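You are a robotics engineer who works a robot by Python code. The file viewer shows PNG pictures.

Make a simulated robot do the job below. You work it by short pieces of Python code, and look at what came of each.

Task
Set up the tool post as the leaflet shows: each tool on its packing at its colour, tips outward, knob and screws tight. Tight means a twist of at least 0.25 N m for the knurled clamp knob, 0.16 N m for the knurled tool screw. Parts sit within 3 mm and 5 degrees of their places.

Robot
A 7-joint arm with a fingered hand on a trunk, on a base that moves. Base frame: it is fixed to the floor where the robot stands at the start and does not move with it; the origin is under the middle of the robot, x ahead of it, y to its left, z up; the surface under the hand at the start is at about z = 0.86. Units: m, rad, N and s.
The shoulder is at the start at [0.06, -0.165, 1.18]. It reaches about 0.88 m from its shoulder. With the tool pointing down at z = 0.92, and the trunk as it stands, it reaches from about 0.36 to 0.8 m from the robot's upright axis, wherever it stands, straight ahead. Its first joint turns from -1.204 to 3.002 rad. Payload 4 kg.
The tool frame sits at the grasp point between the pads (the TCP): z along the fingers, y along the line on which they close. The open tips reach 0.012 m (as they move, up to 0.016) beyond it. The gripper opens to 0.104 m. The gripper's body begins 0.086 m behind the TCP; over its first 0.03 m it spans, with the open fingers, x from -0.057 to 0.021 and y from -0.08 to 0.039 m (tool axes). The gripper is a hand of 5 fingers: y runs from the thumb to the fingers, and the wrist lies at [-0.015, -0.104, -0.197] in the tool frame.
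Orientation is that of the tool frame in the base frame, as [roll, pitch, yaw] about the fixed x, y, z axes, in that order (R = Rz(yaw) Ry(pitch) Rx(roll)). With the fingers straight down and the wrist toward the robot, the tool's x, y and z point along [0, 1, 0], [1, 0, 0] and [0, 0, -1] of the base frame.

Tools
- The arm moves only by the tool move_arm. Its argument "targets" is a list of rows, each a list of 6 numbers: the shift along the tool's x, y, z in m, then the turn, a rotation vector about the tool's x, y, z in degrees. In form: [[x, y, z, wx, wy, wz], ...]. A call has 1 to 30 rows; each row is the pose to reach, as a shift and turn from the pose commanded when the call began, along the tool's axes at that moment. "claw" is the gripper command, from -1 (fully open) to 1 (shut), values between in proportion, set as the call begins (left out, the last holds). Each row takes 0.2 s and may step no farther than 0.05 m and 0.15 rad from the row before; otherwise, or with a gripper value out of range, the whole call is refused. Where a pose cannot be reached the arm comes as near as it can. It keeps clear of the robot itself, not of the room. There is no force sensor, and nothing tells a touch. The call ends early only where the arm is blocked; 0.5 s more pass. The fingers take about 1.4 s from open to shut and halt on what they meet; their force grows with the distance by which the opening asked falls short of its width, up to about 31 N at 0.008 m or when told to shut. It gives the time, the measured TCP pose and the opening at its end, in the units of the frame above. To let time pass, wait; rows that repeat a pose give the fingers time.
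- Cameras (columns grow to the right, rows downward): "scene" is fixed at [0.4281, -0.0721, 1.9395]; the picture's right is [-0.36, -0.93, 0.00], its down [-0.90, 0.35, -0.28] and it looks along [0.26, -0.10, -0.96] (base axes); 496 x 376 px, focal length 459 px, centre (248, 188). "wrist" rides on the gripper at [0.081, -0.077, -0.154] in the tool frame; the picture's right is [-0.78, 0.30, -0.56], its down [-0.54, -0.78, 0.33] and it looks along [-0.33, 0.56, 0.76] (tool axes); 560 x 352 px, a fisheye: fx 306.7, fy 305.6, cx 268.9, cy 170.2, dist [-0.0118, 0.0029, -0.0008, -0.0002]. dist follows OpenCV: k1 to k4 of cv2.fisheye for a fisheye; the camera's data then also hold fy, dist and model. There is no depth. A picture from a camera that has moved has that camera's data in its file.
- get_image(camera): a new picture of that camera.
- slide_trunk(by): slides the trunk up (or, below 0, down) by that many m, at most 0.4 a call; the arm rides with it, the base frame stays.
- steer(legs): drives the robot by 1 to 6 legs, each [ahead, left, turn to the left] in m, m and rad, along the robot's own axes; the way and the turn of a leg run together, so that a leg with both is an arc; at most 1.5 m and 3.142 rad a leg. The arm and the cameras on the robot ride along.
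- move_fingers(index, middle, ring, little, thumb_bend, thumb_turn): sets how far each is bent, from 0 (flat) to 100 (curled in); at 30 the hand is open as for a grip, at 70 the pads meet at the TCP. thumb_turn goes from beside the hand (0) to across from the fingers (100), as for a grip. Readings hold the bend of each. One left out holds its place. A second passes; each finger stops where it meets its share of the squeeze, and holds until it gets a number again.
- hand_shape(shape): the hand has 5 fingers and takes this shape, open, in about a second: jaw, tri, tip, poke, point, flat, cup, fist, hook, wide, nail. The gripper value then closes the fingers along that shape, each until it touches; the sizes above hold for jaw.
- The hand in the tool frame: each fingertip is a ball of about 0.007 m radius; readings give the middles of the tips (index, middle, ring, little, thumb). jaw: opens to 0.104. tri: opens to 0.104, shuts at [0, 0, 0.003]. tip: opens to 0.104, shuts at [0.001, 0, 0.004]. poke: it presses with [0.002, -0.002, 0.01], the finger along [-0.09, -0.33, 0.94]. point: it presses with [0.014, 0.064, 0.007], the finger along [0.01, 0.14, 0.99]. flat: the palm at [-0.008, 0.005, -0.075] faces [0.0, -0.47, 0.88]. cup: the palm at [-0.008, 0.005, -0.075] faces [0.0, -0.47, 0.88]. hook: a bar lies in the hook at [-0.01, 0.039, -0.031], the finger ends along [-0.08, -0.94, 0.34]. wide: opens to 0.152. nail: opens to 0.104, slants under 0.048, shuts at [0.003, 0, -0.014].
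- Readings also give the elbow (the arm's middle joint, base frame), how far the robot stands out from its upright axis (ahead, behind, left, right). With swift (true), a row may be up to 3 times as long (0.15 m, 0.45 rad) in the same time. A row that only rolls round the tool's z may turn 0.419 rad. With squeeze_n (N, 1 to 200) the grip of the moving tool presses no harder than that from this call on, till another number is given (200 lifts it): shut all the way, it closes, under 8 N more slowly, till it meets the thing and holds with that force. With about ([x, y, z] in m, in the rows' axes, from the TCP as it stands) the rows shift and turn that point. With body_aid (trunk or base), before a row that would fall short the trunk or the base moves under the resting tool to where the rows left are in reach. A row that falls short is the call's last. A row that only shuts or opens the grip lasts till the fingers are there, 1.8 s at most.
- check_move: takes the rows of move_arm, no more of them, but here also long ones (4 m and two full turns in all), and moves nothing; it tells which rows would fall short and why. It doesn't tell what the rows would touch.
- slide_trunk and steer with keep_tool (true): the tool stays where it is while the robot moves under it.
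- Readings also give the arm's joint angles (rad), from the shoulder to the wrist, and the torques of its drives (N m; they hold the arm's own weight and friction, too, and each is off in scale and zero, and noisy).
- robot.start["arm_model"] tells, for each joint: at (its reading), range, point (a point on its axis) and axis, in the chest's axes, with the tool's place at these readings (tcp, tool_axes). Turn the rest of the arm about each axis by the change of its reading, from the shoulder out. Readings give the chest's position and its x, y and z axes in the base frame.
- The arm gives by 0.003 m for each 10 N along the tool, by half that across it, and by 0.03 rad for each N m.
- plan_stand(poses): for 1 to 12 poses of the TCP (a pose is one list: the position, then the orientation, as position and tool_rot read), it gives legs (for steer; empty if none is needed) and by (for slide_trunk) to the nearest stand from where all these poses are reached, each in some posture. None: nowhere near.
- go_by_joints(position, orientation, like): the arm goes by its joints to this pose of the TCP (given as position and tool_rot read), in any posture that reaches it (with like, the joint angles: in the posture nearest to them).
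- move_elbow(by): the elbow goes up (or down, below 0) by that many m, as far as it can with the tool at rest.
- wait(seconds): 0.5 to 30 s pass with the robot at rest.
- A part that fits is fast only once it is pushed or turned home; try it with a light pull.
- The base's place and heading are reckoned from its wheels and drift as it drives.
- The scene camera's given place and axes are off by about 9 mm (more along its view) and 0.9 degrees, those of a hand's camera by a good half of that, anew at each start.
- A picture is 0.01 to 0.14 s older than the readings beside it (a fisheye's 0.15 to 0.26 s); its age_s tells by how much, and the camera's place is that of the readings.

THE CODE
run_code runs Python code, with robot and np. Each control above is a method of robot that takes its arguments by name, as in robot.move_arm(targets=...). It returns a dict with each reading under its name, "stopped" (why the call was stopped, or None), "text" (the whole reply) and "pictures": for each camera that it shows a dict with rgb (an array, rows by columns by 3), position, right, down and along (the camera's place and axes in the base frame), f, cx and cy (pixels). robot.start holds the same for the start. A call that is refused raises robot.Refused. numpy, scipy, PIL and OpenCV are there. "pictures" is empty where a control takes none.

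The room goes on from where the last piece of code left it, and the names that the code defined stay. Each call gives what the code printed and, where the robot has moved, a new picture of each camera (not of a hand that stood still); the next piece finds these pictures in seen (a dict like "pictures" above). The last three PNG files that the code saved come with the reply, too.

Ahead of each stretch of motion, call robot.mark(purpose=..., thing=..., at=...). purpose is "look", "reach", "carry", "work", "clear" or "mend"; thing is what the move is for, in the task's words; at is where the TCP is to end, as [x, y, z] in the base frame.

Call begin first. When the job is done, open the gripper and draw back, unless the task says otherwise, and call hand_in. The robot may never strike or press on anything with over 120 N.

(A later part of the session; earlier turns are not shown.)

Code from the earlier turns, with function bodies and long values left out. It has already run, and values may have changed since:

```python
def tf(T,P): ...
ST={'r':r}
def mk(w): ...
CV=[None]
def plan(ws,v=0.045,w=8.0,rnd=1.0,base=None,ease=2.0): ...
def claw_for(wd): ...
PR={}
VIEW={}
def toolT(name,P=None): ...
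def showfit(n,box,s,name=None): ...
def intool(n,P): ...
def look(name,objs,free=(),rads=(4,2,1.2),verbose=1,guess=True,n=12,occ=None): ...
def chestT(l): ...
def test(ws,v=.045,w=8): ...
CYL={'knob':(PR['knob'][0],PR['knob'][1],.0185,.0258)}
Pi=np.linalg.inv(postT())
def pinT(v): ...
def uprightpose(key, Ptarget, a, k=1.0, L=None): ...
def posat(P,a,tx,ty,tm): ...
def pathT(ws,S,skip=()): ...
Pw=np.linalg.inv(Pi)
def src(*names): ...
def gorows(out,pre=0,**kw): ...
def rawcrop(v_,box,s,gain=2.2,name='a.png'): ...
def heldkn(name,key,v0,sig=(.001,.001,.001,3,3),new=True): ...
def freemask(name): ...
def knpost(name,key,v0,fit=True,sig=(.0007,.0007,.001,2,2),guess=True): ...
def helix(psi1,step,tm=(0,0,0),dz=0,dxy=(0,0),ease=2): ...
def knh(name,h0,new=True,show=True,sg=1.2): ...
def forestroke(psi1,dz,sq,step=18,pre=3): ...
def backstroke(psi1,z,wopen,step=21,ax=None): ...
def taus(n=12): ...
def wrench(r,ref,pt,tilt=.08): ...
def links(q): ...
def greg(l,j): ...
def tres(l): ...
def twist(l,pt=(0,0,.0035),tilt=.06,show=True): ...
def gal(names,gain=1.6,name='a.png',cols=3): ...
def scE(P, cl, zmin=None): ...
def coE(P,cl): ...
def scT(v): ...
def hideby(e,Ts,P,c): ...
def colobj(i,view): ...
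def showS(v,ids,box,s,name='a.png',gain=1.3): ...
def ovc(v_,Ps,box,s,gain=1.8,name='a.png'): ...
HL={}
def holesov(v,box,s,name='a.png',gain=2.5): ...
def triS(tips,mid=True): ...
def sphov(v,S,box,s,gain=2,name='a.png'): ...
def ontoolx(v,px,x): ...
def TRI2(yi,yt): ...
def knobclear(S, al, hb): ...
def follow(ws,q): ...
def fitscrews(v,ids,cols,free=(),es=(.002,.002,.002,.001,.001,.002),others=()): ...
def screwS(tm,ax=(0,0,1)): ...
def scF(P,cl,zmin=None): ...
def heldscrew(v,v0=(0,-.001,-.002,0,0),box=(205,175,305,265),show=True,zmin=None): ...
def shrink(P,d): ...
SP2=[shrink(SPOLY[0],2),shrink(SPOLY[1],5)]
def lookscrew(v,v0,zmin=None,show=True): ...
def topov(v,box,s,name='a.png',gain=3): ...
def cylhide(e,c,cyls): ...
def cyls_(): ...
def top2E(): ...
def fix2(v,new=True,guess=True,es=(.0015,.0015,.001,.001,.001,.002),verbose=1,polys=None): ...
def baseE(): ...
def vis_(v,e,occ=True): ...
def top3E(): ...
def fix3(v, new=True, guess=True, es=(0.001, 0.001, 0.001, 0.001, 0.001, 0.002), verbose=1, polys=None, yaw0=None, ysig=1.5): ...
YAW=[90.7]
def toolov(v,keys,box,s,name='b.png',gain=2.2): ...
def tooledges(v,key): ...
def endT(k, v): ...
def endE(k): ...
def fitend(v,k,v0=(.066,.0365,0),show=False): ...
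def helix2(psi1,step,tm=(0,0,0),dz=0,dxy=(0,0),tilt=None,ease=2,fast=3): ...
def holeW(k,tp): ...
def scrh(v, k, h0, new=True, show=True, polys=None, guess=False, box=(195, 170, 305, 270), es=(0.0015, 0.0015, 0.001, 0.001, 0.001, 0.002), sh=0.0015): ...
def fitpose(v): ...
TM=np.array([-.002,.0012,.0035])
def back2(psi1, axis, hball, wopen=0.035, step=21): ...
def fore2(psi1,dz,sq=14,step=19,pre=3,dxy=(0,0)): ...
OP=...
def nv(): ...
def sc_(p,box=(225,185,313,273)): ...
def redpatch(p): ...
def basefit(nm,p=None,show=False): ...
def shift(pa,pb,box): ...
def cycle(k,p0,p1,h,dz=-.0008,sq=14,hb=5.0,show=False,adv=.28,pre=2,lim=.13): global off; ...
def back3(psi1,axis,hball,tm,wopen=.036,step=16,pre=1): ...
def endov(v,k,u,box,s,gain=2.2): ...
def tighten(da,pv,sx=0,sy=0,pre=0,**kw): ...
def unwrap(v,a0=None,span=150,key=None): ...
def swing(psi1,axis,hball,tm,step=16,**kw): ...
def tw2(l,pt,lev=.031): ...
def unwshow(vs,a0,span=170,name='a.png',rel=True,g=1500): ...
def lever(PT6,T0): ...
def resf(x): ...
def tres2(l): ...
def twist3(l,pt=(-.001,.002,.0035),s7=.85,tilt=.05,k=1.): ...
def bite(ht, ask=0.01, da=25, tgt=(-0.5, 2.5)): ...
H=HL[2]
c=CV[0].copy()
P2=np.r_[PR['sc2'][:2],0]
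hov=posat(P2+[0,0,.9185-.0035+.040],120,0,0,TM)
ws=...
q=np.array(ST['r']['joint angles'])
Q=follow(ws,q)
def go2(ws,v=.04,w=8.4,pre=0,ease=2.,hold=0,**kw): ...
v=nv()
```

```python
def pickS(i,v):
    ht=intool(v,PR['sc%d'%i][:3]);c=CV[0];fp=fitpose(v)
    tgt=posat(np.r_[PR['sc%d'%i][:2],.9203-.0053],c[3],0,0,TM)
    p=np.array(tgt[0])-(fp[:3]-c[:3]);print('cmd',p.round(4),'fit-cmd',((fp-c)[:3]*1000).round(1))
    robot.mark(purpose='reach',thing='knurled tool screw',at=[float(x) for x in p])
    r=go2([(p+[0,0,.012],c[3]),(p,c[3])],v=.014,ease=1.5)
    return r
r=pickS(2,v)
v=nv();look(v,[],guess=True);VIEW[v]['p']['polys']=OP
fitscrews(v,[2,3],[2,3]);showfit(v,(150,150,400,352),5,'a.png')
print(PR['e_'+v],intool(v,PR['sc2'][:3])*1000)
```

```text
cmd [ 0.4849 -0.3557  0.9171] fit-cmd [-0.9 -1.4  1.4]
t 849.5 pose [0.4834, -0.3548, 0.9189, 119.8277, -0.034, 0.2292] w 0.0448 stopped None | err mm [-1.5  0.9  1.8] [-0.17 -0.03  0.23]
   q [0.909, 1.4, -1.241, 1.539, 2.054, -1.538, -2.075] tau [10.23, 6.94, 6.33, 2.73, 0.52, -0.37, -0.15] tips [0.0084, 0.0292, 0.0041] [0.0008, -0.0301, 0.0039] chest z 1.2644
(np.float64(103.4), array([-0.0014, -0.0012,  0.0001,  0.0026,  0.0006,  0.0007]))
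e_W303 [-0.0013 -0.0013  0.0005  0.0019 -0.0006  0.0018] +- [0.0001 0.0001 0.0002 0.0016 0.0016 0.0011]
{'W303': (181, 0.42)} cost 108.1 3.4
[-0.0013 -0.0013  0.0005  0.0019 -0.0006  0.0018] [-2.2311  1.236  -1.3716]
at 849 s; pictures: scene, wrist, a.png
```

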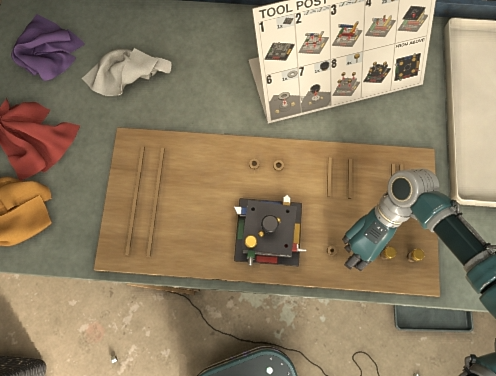

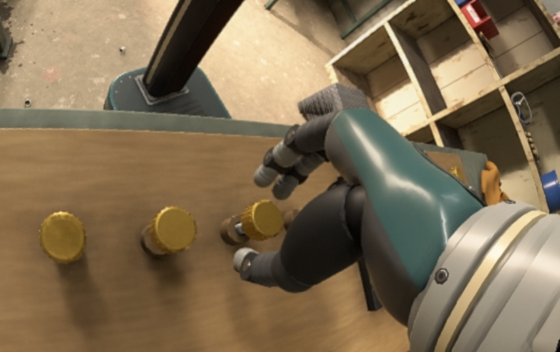

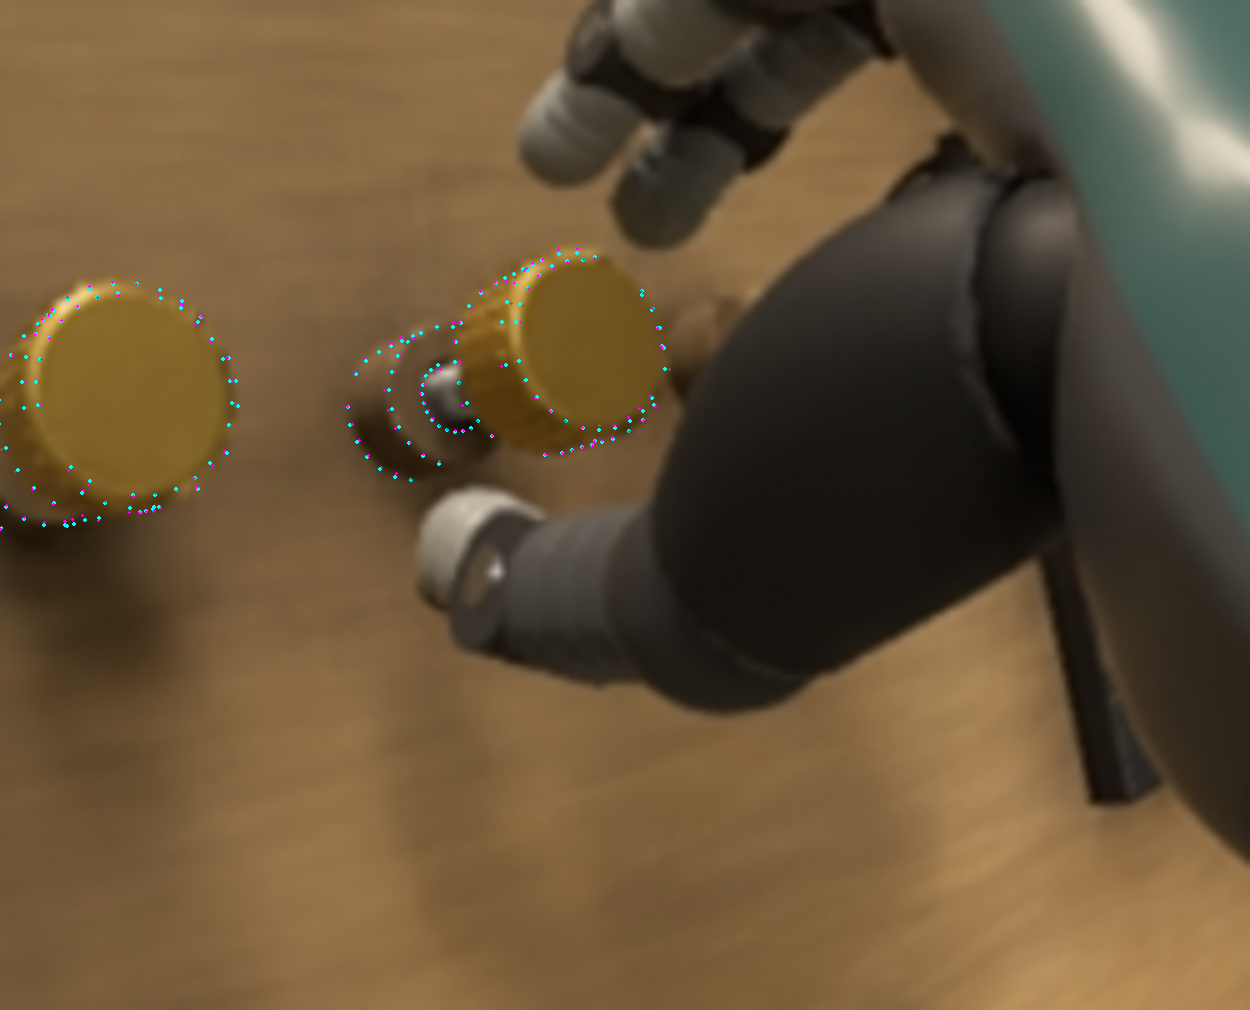

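```python
r=gorows(np.array([CV[0]]*5),claw=1,squeeze_n=16)
print((np.array(r['fingertips'])[[0,1,4]]*1000).round(1).tolist())
CYL.pop('s2')
v=nv();look(v,[],guess=True);VIEW[v]['p']['polys']=SP2
fitscrews(v,[3],[2,3]);key=heldscrew(v,(-.0022,.0015,-.0015,0,0));print(PR[key])
c=CV[0].copy();H=holeW(0,[.0001,.0001,87.5]);print(H)
hv=uprightpose(key,H+[0,0,.010],70,0.,L=PR['SS'][0]);print(hv)
ws=[(c[:3]+[0,0,.022],c[3]),(c[:3]+[.03,.025,.07],c[3]-3),((.59,-.262,1.003),92),(np.array(hv[0])+[-.004,-.004,.009],74),hv]
S=np.r_[TRI2(17,17),screwS(np.array([-.002,0,.0493]))];pathT(ws,S)
q=np.array(ST['r']['joint angles']);Ci=np.linalg.inv(chestT(ST['r']))
Q=follow(ws,q);print(Q[::3].round(2));test(ws,.04,8.4)
```

```text
t 851.8 pose [0.4829, -0.3557, 0.9185, 119.8277, -0.034, 0.2292] w 0.0176 stopped None | err mm [-2.   0.   1.4] [-0.17 -0.03  0.23]
   q [0.909, 1.4, -1.241, 1.538, 2.054, -1.538, -2.079] tau [10.75, 6.72, 6.58, 2.43, 0.58, -0.53, -0.13] tips [0.0091, 0.0123, 0.0032] [0.0011, -0.0189, 0.0028] chest z 1.2644
[[9.1, 12.3, 3.2], [-8.2, 15.2, 3.0], [1.1, -18.9, 2.8]]
(np.float64(67.2), array([ 0.0002, -0.0027,  0.    ,  0.0017, -0.0004,  0.0015]))
e_W304 [ 0.0002 -0.002  -0.0018  0.0014  0.0011  0.0003] +- [0.0001 0.0002 0.0004 0.0016 0.0016 0.0015]
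{'W304': (118, 0.45)} cost 76.6 4.1
(np.float64(45.3), array([-0.0026,  0.0014, -0.0015, -0.68  ,  0.6535]))
hsW304 [-0.0028  0.0011 -0.0013 -1.3161  0.7992] +- [0.0003 0.0004 0.0007 0.3065 0.2364]
e_W304 [ 0.0002 -0.002  -0.0019  0.0015  0.0014  0.0003] +- [0.0001 0.0002 0.0004 0.0016 0.0016 0.0015]
{'W304': (173, 0.34)} cost 90.4 4.7
tip in tool [-2.1  2.3 49.5] post [ -35.6 -212.3   -1.6]
[-0.0028  0.0011 -0.0013 -1.3161  0.7992]
[ 0.6277 -0.2295  0.9313]
(array([ 0.6249, -0.231 ,  0.9908]), 70, np.float64(0.0), np.float64(-0.0))
{'co2': (-4.0, 0.0, 79), 'board': (-0.8, 0.0, 79), 'table': (8.2, 0.0, 79), 'top': (10.4, 0.98, 79), 'knob': (12.8, 0.98, 3), 'pinA': (24.3, 0.98, 79)}
[[ 0.91  1.39 -1.23  1.52  2.06 -1.55 -2.09  0.  ]
 [ 0.97  1.39 -1.19  1.56  2.07 -1.62 -1.99  0.  ]
 [ 1.07  1.34 -1.19  1.56  2.1  -1.59 -1.77  0.  ]
 [ 1.09  1.27 -1.16  1.57  2.08 -1.43 -1.47  0.  ]
 [ 1.04  1.23 -1.09  1.62  1.98 -1.25 -1.15  0.  ]
 [ 0.95  1.21 -1.01  1.66  1.88 -1.16 -0.96  0.  ]]
10 every row is in reach
fingertips at the last pose, as now bent (base frame): [[0.619, -0.216, 0.989], [0.636, -0.22, 0.988], [0.643, -0.246, 1.055], [0.654, -0.251, 1.06], [0.616, -0.249, 0.989]]
at 852 s; pictures: scene, wrist, a.png
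```

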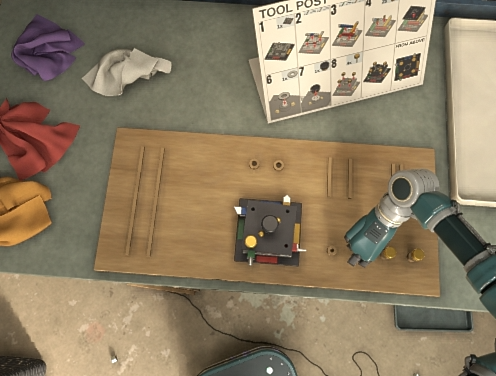

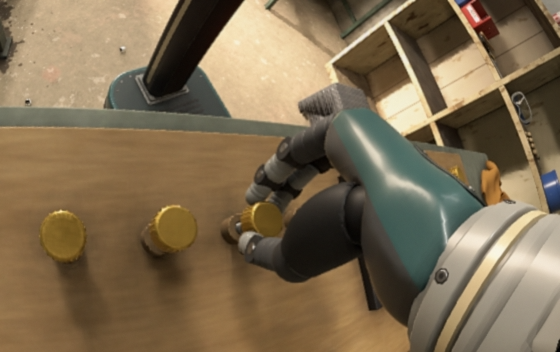

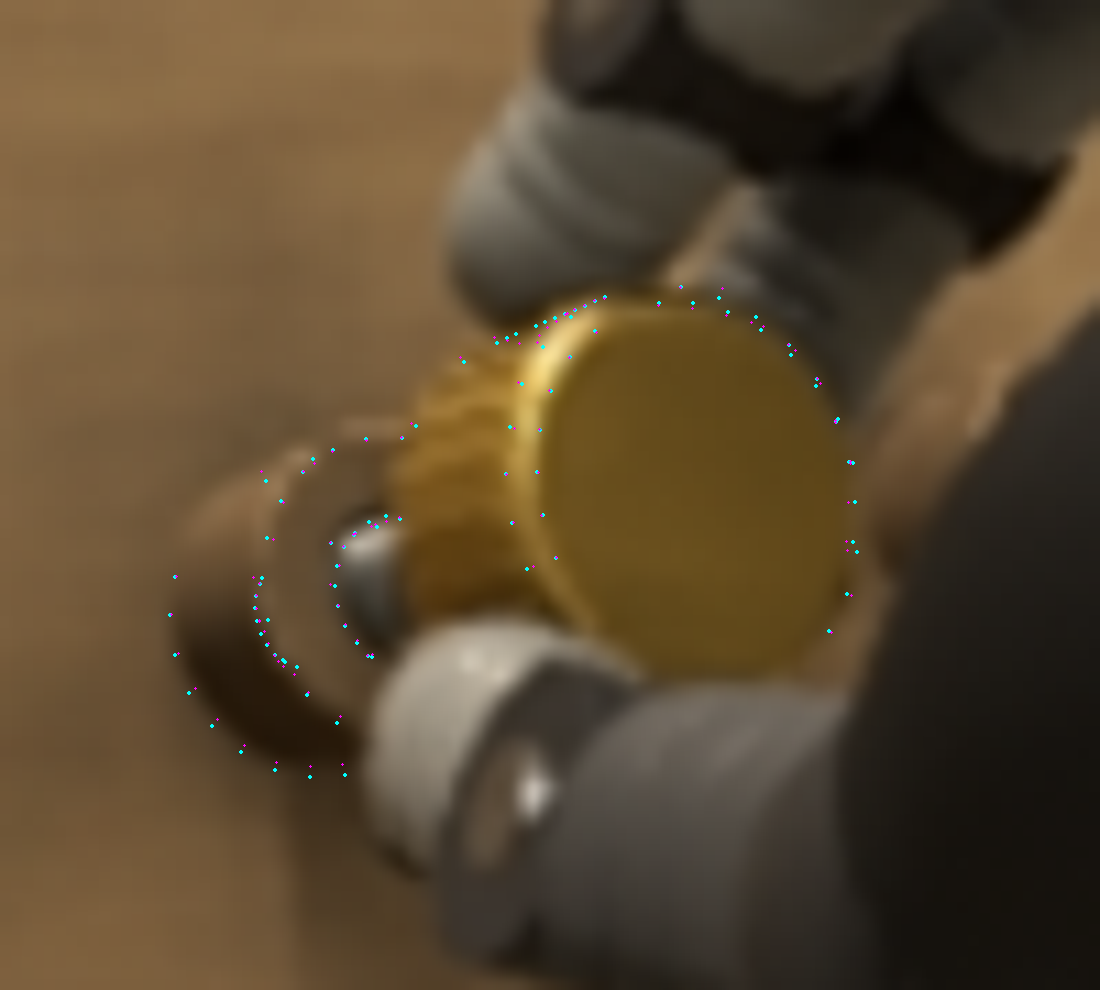

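```python
robot.mark(purpose='carry',thing='knurled tool screw',at=[float(x) for x in hv[0]])
ws=[(c[:3]+[0,0,.026],c[3]),(c[:3]+[.03,.025,.072],c[3]-3),((.59,-.262,1.004),92),(np.array(hv[0])+[-.004,-.004,.009],74),hv]
r=go2(ws,v=[.012,.035,.04,.03,.012],w=8.)
v=nv();YAW[0]=87.5;tp=fix3(v,guess=False,polys=SP2,es=(.002,.002,.002,.001,.001,.002));key=heldscrew(v,(-.0025,.0013,-.0015,0,0));print(PR[key],PR[tp],PR['e_'+v])
H=holeW(0,PR[tp]);print('hole post',(tf(Pi,H)*1000).round(1));showfit(v,(150,150,400,352),5,'b.png')
```

```text
t 855.1 pose [0.6245, -0.2294, 0.9924, 70.0843, -0.0913, 0.1719] w 0.0163 stopped None | err mm [-0.4  1.6  1.6] [ 0.08 -0.09  0.17]
   q [1.098, 1.239, -1.189, 1.679, 1.93, -1.105, -0.96] tau [14.87, 4.05, 7.8, 3.05, 0.49, 0.65, -0.09] tips [0.0077, 0.0115, 0.0027] [0.001, -0.0178, 0.0029] chest z 1.2615
tpW305 [-0.0001  0.0001 86.8564] +- [0.0001 0.0001 0.1245]
e_W305 [ 0.0017 -0.0017  0.0005  0.0013  0.0002  0.0001] +- [0.0002 0.0002 0.0003 0.0017 0.0018 0.0013]
{'W305': (168, 0.1)} cost 23.6 3.5
(np.float64(56.9), array([-0.0025,  0.0009, -0.0013, -0.5829,  0.6537]))
hsW305 [-0.0025  0.0003 -0.0019 -1.9189  0.5624] +- [0.0003 0.0004 0.0006 0.2663 0.2093]
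e_W305 [ 0.0017 -0.0017  0.0005  0.0012  0.0004  0.    ] +- [0.0002 0.0002 0.0002 0.0014 0.0013 0.0011]
{'W305': (238, 0.1)} cost 45.5 3.8
tip in tool [-2.   2.  48.8] post [ 40.9 -38.7  73.6]
[-0.0025  0.0003 -0.0019 -1.9189  0.5624] [-0.0001  0.0001 86.8564] [ 0.0017 -0.0017  0.0005  0.0012  0.0004  0.    ]
hole post [ 40.  -38.6  61.8]
at 855 s; pictures: scene, wrist, a.png, b.png
```

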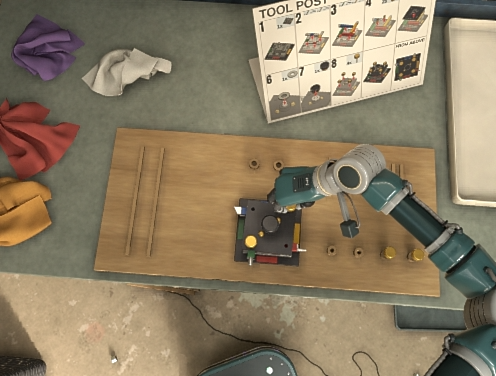

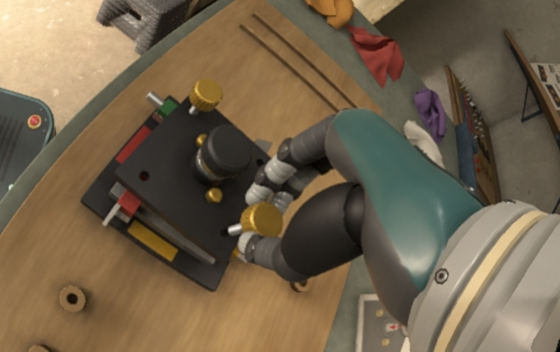

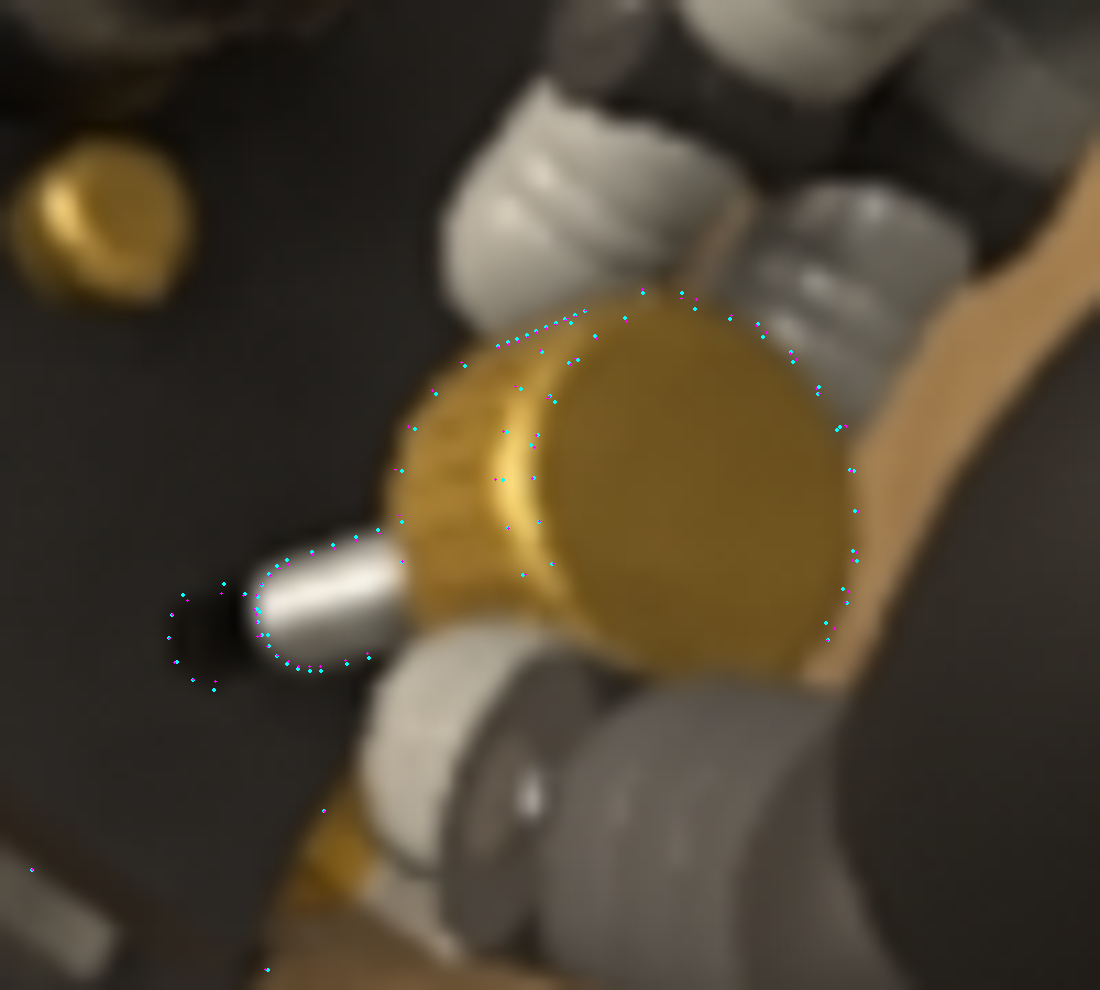

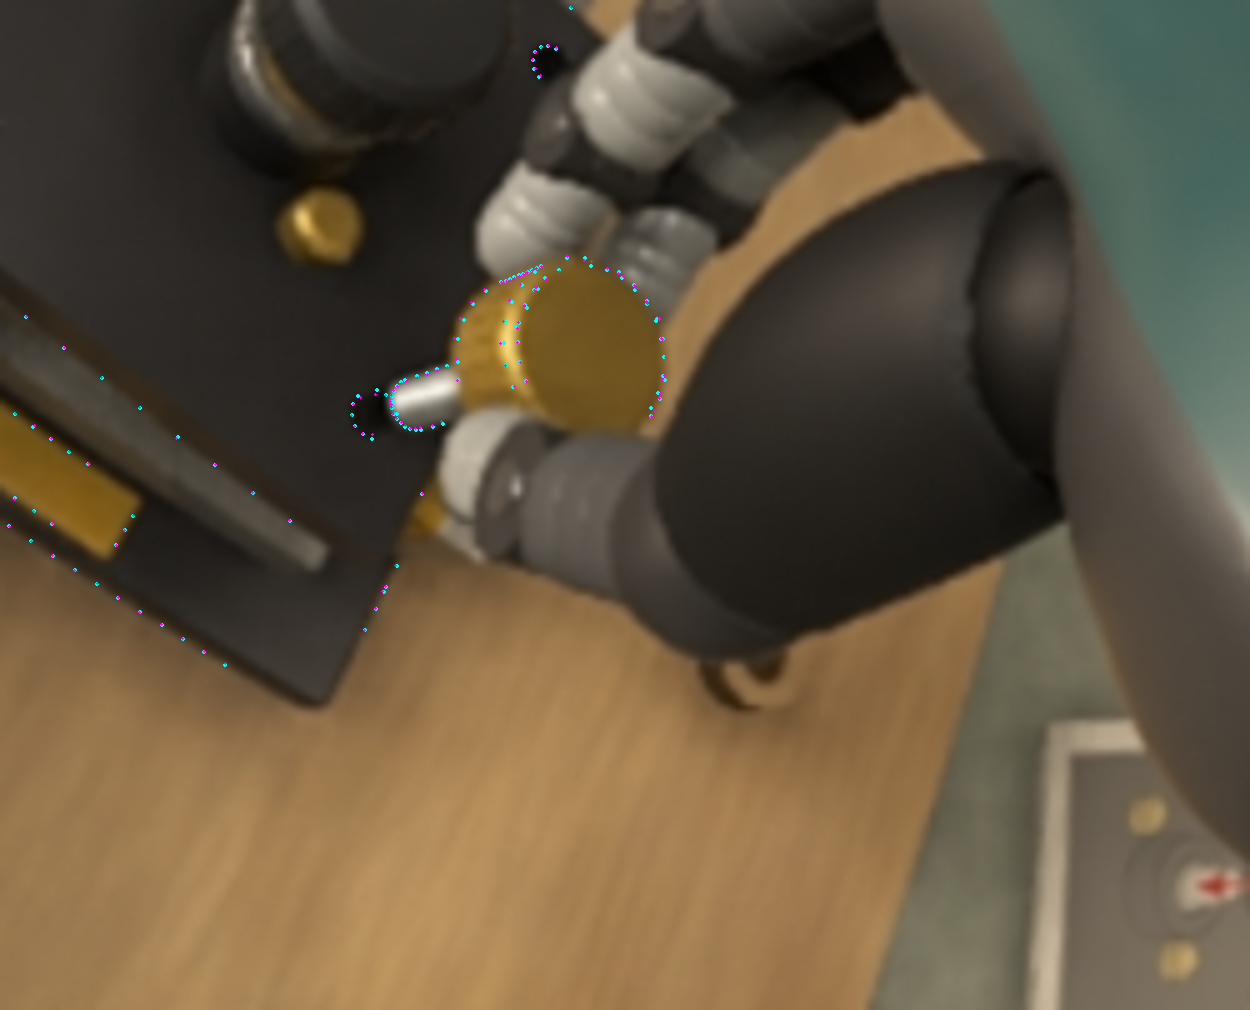

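```python
def tipto(v,key,P,psi,**kw):
    # command so that the held screw is upright with its tip at P (fit world)
    u=mk(uprightpose(key,P,psi,1.,L=PR['SS'][0]));d=fitpose(v)-CV[0];d[3]=0
    return u-d
u=tipto(v,key,H+[0,0,.002],70);print(u,fitpose(v)-CV[0])
r=go2([(u[:3],u[3],u[4],u[5])],v=.006,w=2,ease=1.5)
v=nv();YAW[0]=86.9;tp=fix3(v,guess=True,polys=SP2);key=heldscrew(v,PR[key],zmin=-.052);print(PR[key],PR[tp],PR['e_'+v])
H=holeW(0,PR[tp]);print('hole post',(tf(Pi,H)*1000).round(1),'axis',(Pi@toolT(v)@pinT(PR[key]))[:3,2].round(3))
```

```text
[ 0.6242 -0.2287  0.9809 70.      2.0441 -0.7668] [ 0.0003 -0.0005  0.0011  0.1731 -0.1252  0.2044]
t 856.3 pose [0.6226, -0.2288, 0.9816, 70.0163, 1.81, -0.6877] w 0.0163 stopped None | err mm [-1.6 -0.1  0.7] [ 0.02 -0.23  0.08]
   q [1.094, 1.232, -1.201, 1.693, 1.878, -1.093, -0.934] tau [14.49, 3.26, 7.47, 3.0, 0.51, 0.71, -0.14] tips [0.0077, 0.0115, 0.0027] [0.001, -0.0178, 0.0029] chest z 1.2615
tpW306 [ 0.0001  0.0001 86.7806] +- [0.0001 0.0001 0.1241]
e_W306 [ 0.0018 -0.0013  0.0013  0.0008 -0.0007 -0.0007] +- [0.0002 0.0002 0.0002 0.0017 0.0018 0.0013]
{'W306': (160, 0.1)} cost 17.7 3.4
(np.float64(58.8), array([-0.0024,  0.0003, -0.002 , -1.5726,  1.4867]))
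hsW306 [-0.0023  0.0001 -0.0025 -1.9774  0.4641] +- [0.0003 0.0004 0.0006 0.2709 0.2122]
e_W306 [ 0.0018 -0.0013  0.0013  0.0008 -0.0006 -0.0006] +- [0.0001 0.0001 0.0002 0.0014 0.0013 0.0011]
{'W306': (231, 0.11)} cost 42.4 3.6
tip in tool [-1.9  1.8 48.2] post [ 41.4 -39.8  64.8]
[-0.0023  0.0001 -0.0025 -1.9774  0.4641] [ 0.0001  0.0001 86.7806] [ 0.0018 -0.0013  0.0013  0.0008 -0.0006 -0.0006]
hole post [ 40.1 -38.7  61.8] axis [-0.003 -0.003  1.   ]
at 856 s; pictures: scene, wrist, a.png
```

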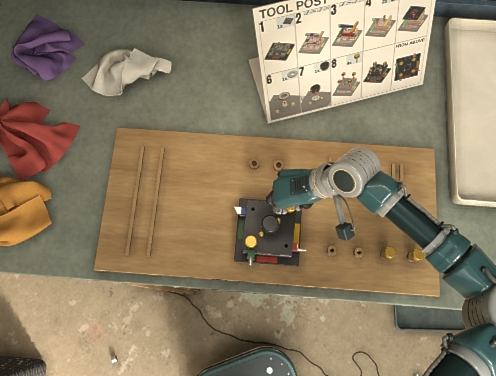

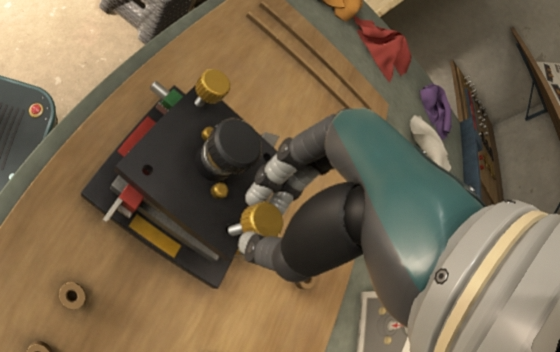

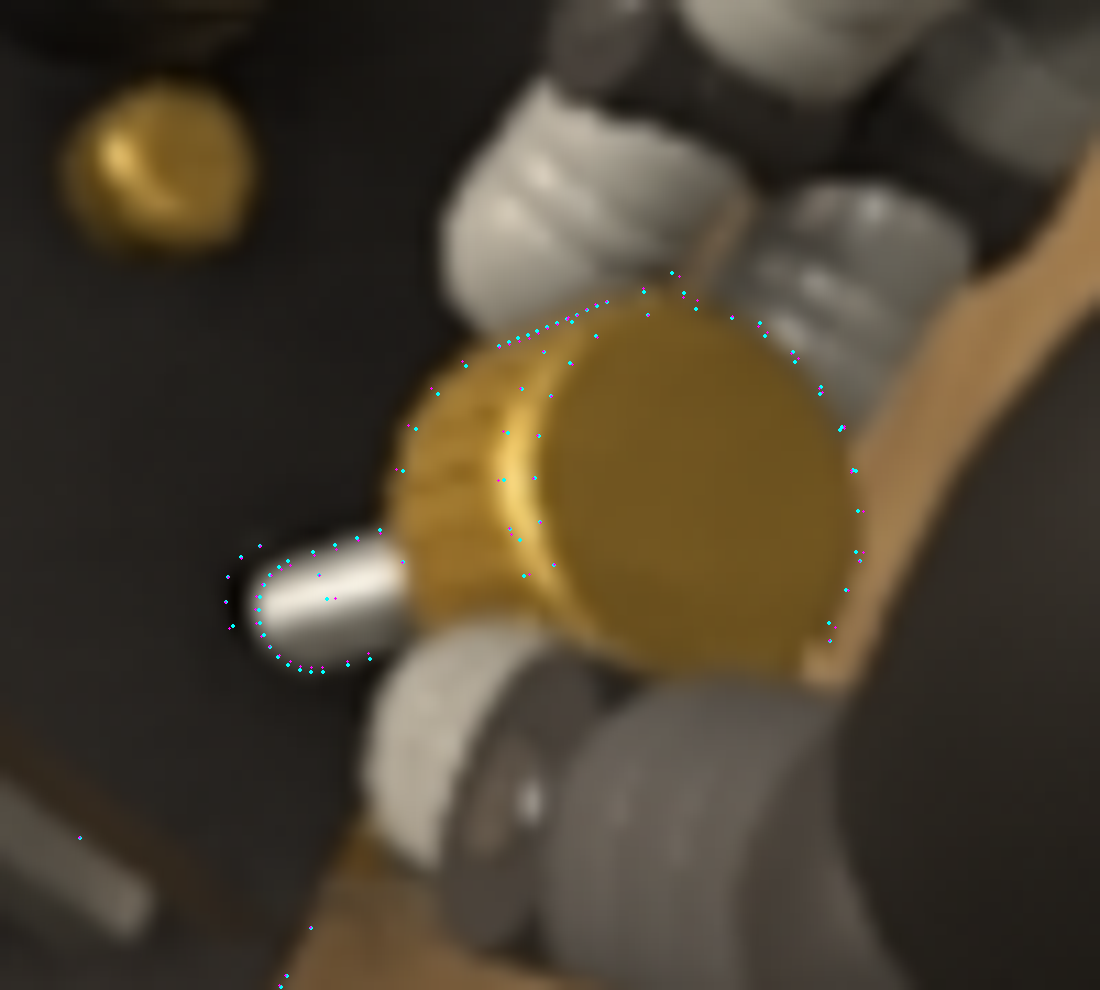

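```python
c=CV[0].copy();d=Pw[:3,:3]@np.array([-1.2,1.0,0])/1000
r=go2([(c[:3]+d+[0,0,-.0005],*c[3:]),(c[:3]+d+[0,0,-.008],*c[3:])],v=[.001,.002],ease=1.)
print(twist3(r)[0].round(2))
k0=PR[key].copy();v=nv();tp=fix3(v,guess=True,polys=SP2);key=heldscrew(v,(-.0025,.0003,-.0018,-1.9,.5),zmin=-.043);print(PR[key],PR[tp],PR['e_'+v])
H=holeW(0,PR[tp]);print('hole post',(tf(Pi,H)*1000).round(1),'axis',(Pi@toolT(v)@pinT(PR[key]))[:3,2].round(3))
```

```text
t 858.0 pose [0.6233, -0.227, 0.9746, 70.0163, 1.81, -0.6877] w 0.0158 stopped None | err mm [-0.2  0.3  1.7] [ 0.02 -0.23  0.08]
   q [1.08, 1.227, -1.204, 1.691, 1.873, -1.077, -0.939] tau [14.54, 3.5, 7.54, 2.98, 0.49, 0.75, -0.14] tips [0.0084, 0.0119, 0.0032] [-0.0002, -0.0178, 0.0038] chest z 1.2615
[-0.35  0.33 -0.23 -0.01  0.   -0.01]
tpW307 [-0.0001  0.0001 86.8097] +- [0.0001 0.0001 0.131 ]
e_W307 [ 0.0026 -0.0014  0.0014  0.0012 -0.0003  0.0001] +- [0.0002 0.0002 0.0003 0.0017 0.0018 0.0013]
{'W307': (150, 0.1)} cost 16.4 5.3
(np.float64(43.2), array([-0.0026,  0.0005, -0.0019, -1.2094,  0.9669]))
hsW307 [-0.0024  0.0002 -0.0027 -1.2843  0.3846] +- [0.0004 0.0004 0.0007 0.607  0.5534]
e_W307 [ 0.0026 -0.0014  0.0014  0.0012 -0.0003  0.0001] +- [0.0001 0.0001 0.0002 0.0014 0.0013 0.0011]
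{'W307': (207, 0.11)} cost 35.6 5.8
tip in tool [-2.   1.4 48.1] post [ 40.4 -38.7  57.6]
[-0.0024  0.0002 -0.0027 -1.2843  0.3846] [-0.0001  0.0001 86.8097] [ 0.0026 -0.0014  0.0014  0.0012 -0.0003  0.0001]
hole post [ 40.  -38.7  61.8] axis [-0.006  0.008  1.   ]
at 858 s; pictures: scene, wrist, a.png
```

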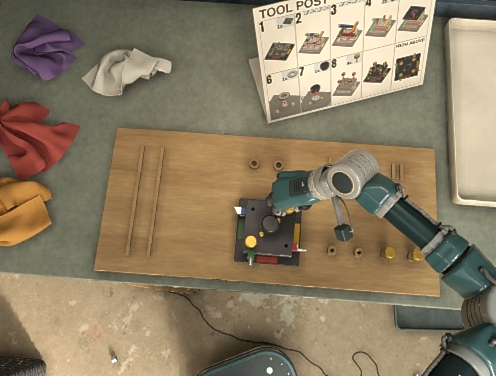

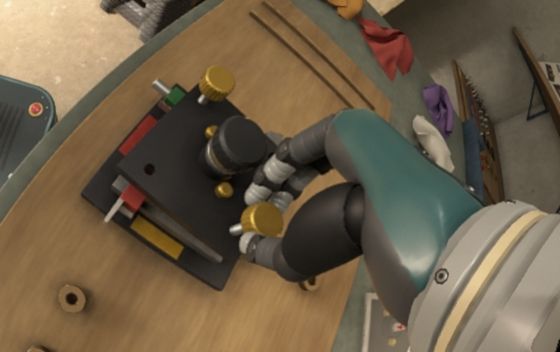

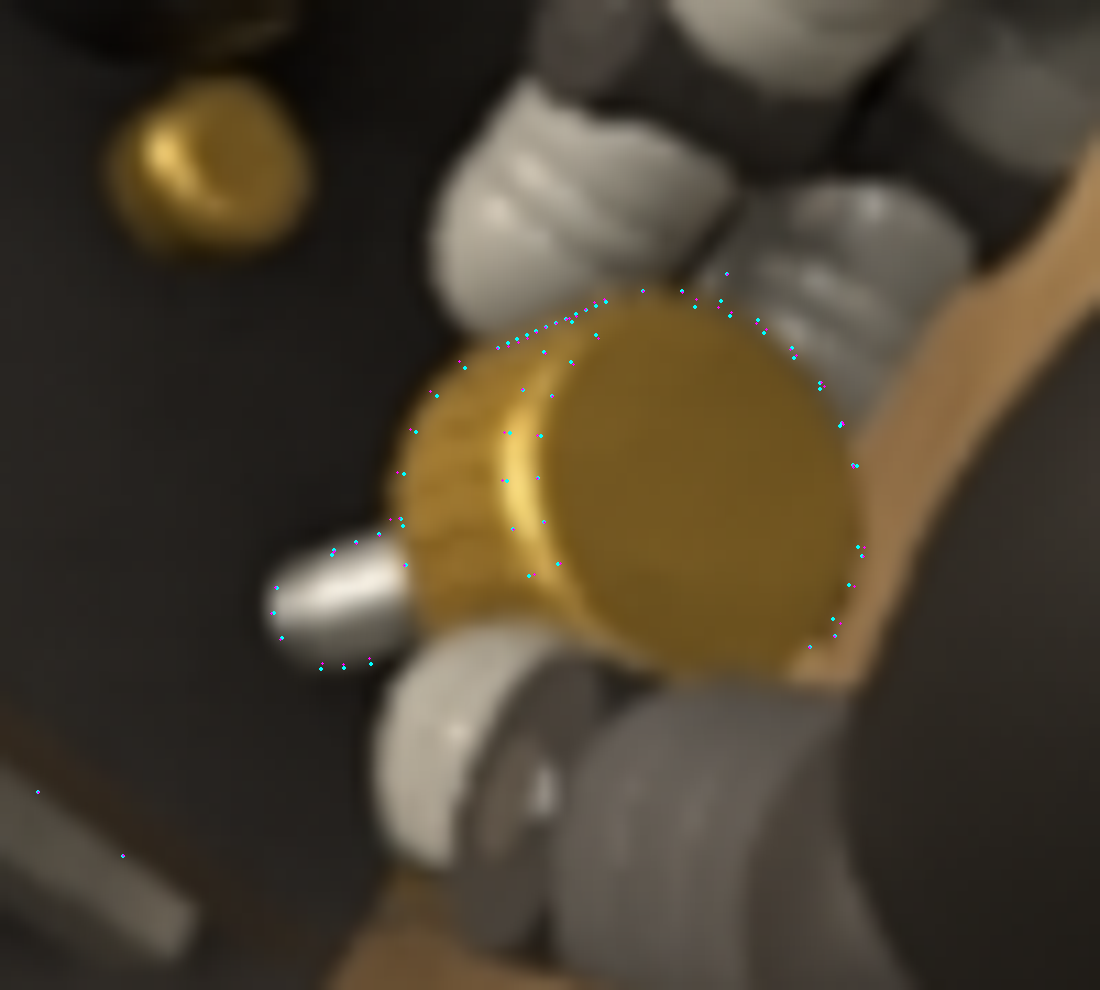

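```python
c=CV[0].copy()
r=go2([(c[:3]+[0,0,-.0062],*c[3:])],v=.0015,ease=1.)
print(twist3(r)[0].round(2),(np.array(r['fingertips'])[[0,1,4]]*1000).round(1).tolist())
v=nv();tp=fix3(v,guess=True,polys=SP2);key=heldscrew(v,(-.0025,.0003,-.0018,-1.5,.5),zmin=-.037);print(PR[key],PR[tp],PR['e_'+v])
H=holeW(0,PR[tp]);print('hole post',(tf(Pi,H)*1000).round(1),'axis',(Pi@toolT(v)@pinT(PR[key]))[:3,2].round(3),'head',(tf(Pi@toolT(v)@pinT(PR[key]),[0,0,0])*1000).round(1))
```

```text
t 859.4 pose [0.6217, -0.2281, 0.9682, 70.0163, 1.81, -0.6877] w 0.0162 stopped None | err mm [-1.8 -0.8  1.5] [ 0.02 -0.23  0.08]
   q [1.068, 1.223, -1.208, 1.688, 1.869, -1.066, -0.946] tau [14.62, 2.78, 7.7, 3.06, 0.48, 1.09, -0.1] tips [0.0084, 0.0119, 0.0032] [-0.0002, -0.0178, 0.0038] chest z 1.2615
[-1.2   1.75  0.43  0.    0.    0.06] [[8.4, 11.9, 3.2], [-9.0, 14.2, 3.6], [-0.2, -17.8, 3.8]]
tpW308 [-0.0001  0.0002 86.9043] +- [0.0001 0.0001 0.1303]
e_W308 [ 0.0012 -0.0022  0.0003  0.001  -0.0003  0.0005] +- [0.0002 0.0002 0.0003 0.0017 0.0018 0.0012]
{'W308': (149, 0.1)} cost 19.8 3.5
(np.float64(39.0), array([-0.0026,  0.0005, -0.002 , -0.653 ,  0.5121]))
hsW308 [-0.0024  0.0002 -0.0026 -0.8619  0.5835] +- [0.0004 0.0004 0.0007 0.7223 0.5753]
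e_W308 [ 0.0012 -0.0022  0.0003  0.001  -0.0003  0.0005] +- [0.0001 0.0001 0.0002 0.0014 0.0013 0.0011]
{'W308': (203, 0.1)} cost 38.2 4.0
tip in tool [-1.8  0.9 48.1] post [ 40.2 -39.4  50.8]
[-0.0024  0.0002 -0.0026 -0.8619  0.5835] [-0.0001  0.0002 86.9043] [ 0.0012 -0.0022  0.0003  0.001  -0.0003  0.0005]
hole post [ 40.1 -38.5  61.8] axis [-0.003  0.017  1.   ] head [ 40.1 -38.5 101.5]
at 859 s; pictures: scene, wrist, a.png
```

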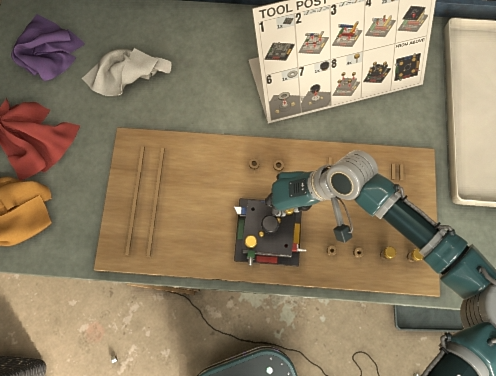

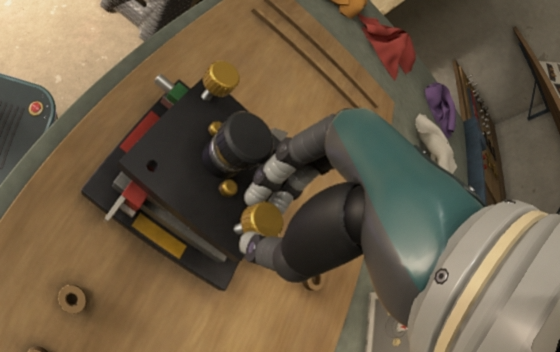

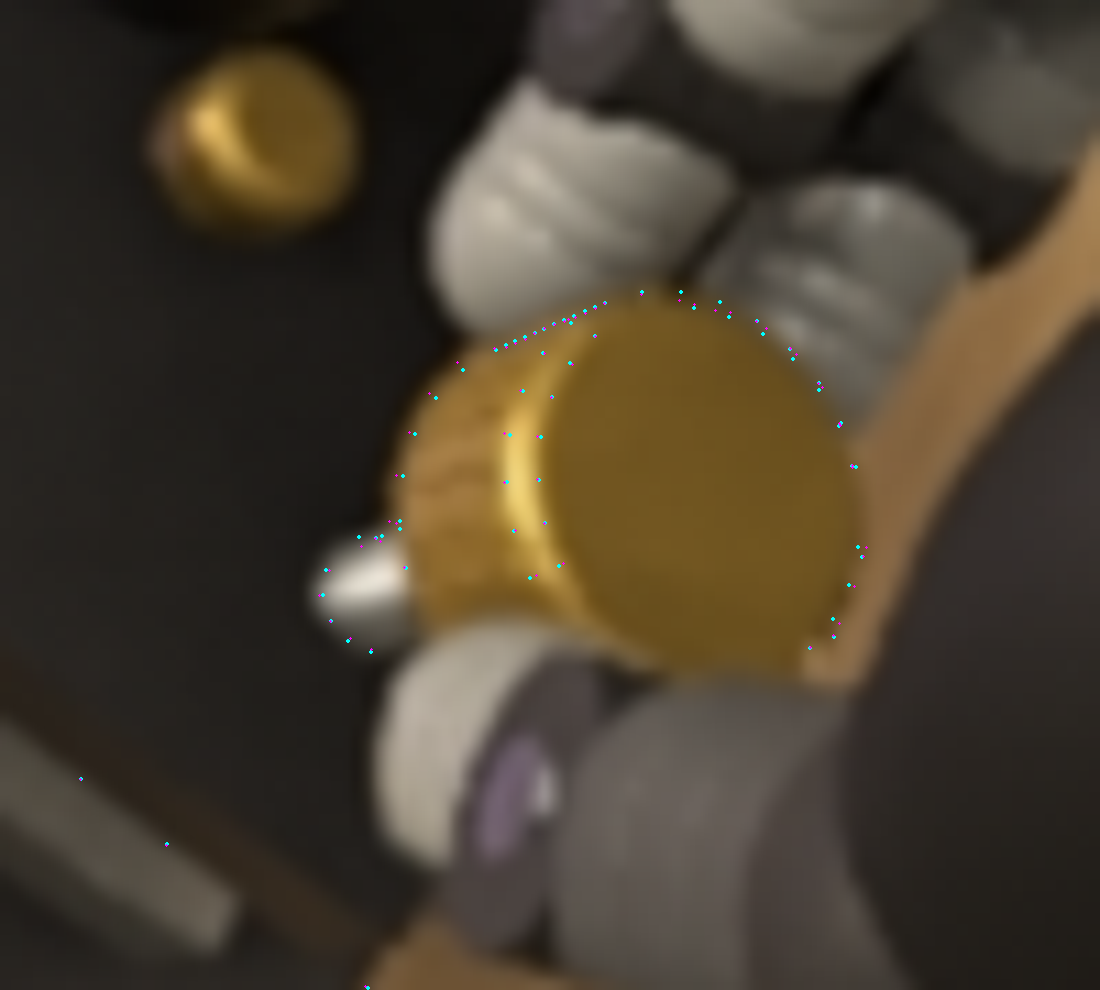

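```python
robot.mark(purpose='work',thing='knurled tool screw',at=[float(x) for x in CV[0][:3]])
tm=np.array([-.0024,.0003,.0035])
r=gorows(helix2(-33,8.4,tm,dz=-.0015))
print(twist3(r,pt=tm)[0].round(2),(np.array(r['fingertips'])[[0,1,4]]*1000).round(1).tolist())
v=nv();h=scrh(v,0,101.,polys=SP2,guess=True);print(fitpose(v)-CV[0])
```

```text
t 862.5 pose [0.6261, -0.2276, 0.9674, -33.1171, 1.81, -0.745] w 0.0166 stopped None | err mm [-1.  -1.8  2.2] [-0.12 -0.23  0.02]
   q [1.054, 1.134, -1.265, 2.087, 0.686, -1.501, 1.517] tau [13.65, 1.8, 6.45, 4.34, -0.14, 0.64, -0.09] tips [0.0084, 0.0119, 0.0032] [0.0011, -0.0181, 0.0031] chest z 1.2618
[ 2.16 -1.29  1.51  0.02  0.   -0.02] [[8.4, 11.9, 3.2], [-10.1, 14.2, 4.2], [1.1, -18.1, 3.1]]
W309 head top h 100.6 plate [-0.1  0. ] 84.05 off hole [0.3 0.1] cem 36.2 n 48 e [ 0.4 -2.6 -0.2] head in tool [-2.6  0.4 -3.3]
[-0.0015 -0.0024  0.0015  0.1597 -0.395   0.0481]
at 862 s; pictures: scene, wrist, a.png
```

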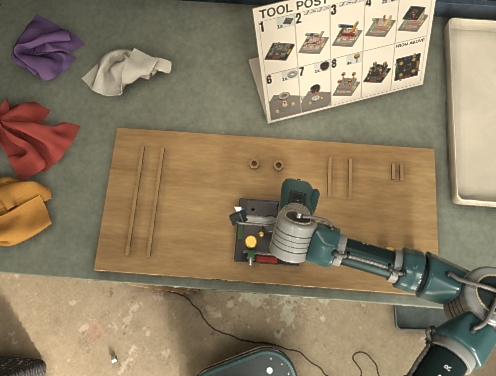

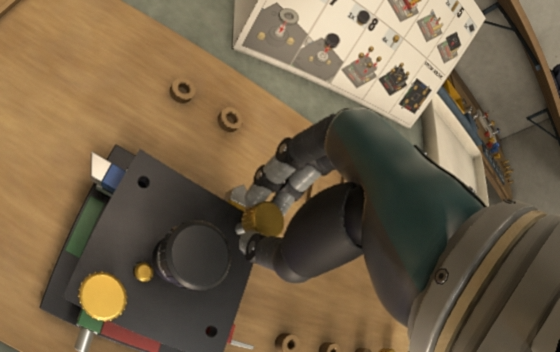

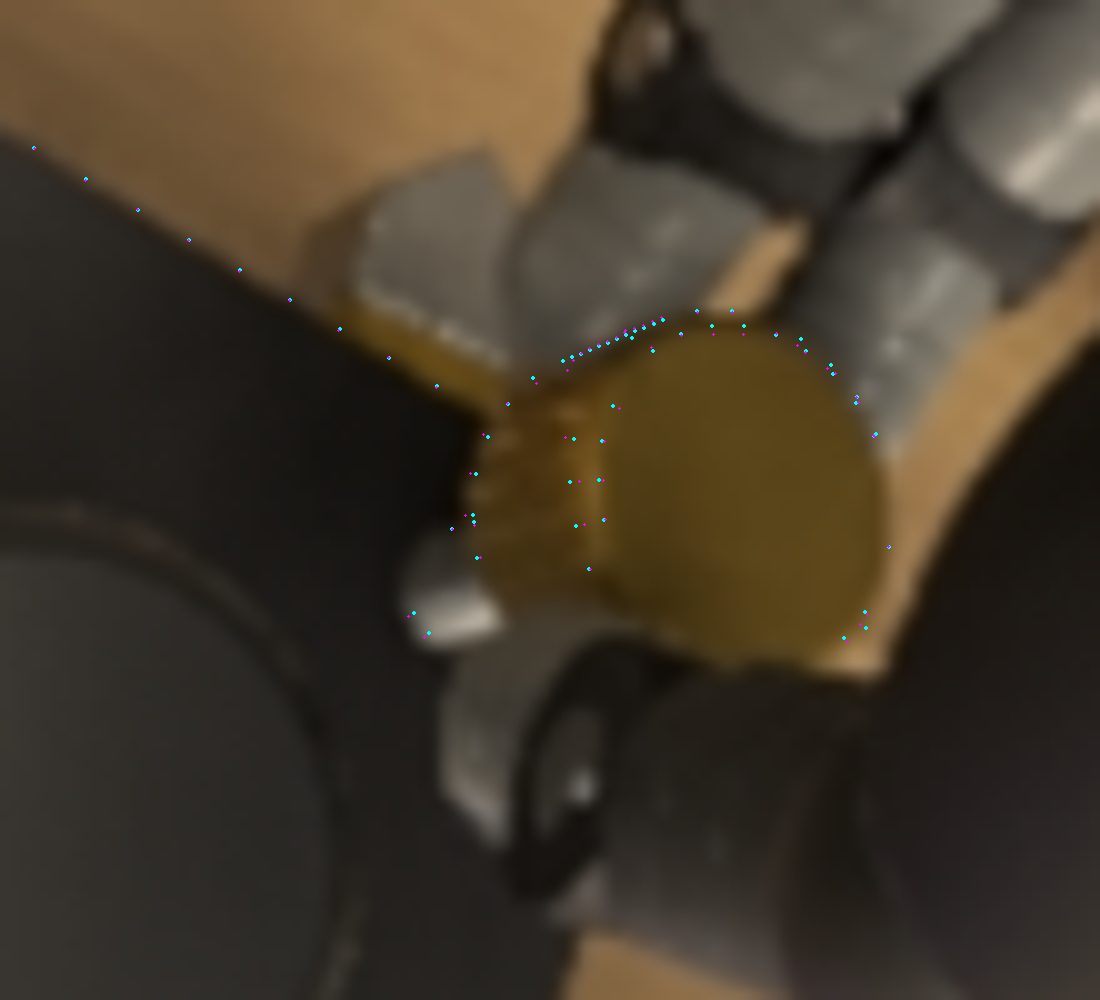

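```python
showfit(v,(30,130,300,352),5,'a.png');rawcrop(v,(30,130,300,352),5,'b.png') if False else None
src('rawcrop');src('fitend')
```

```text
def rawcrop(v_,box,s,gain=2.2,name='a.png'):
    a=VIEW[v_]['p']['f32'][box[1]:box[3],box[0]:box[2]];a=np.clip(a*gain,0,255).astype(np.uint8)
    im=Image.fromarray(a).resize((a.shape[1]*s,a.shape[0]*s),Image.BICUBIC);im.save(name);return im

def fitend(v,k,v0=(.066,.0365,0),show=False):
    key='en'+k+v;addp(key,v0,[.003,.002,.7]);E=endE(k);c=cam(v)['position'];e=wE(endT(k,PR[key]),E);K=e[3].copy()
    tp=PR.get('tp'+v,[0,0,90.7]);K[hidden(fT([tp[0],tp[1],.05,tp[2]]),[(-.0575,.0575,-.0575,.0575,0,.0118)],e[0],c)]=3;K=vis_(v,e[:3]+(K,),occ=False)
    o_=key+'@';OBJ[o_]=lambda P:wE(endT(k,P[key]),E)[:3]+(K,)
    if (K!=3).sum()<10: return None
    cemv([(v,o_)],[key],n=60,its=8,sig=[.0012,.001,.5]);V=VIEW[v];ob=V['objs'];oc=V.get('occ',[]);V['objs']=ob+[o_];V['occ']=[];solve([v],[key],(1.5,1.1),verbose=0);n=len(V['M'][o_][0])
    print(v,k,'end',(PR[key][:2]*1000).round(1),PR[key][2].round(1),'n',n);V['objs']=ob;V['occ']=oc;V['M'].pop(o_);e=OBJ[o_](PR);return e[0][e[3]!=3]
at 862 s; pictures: a.png
```

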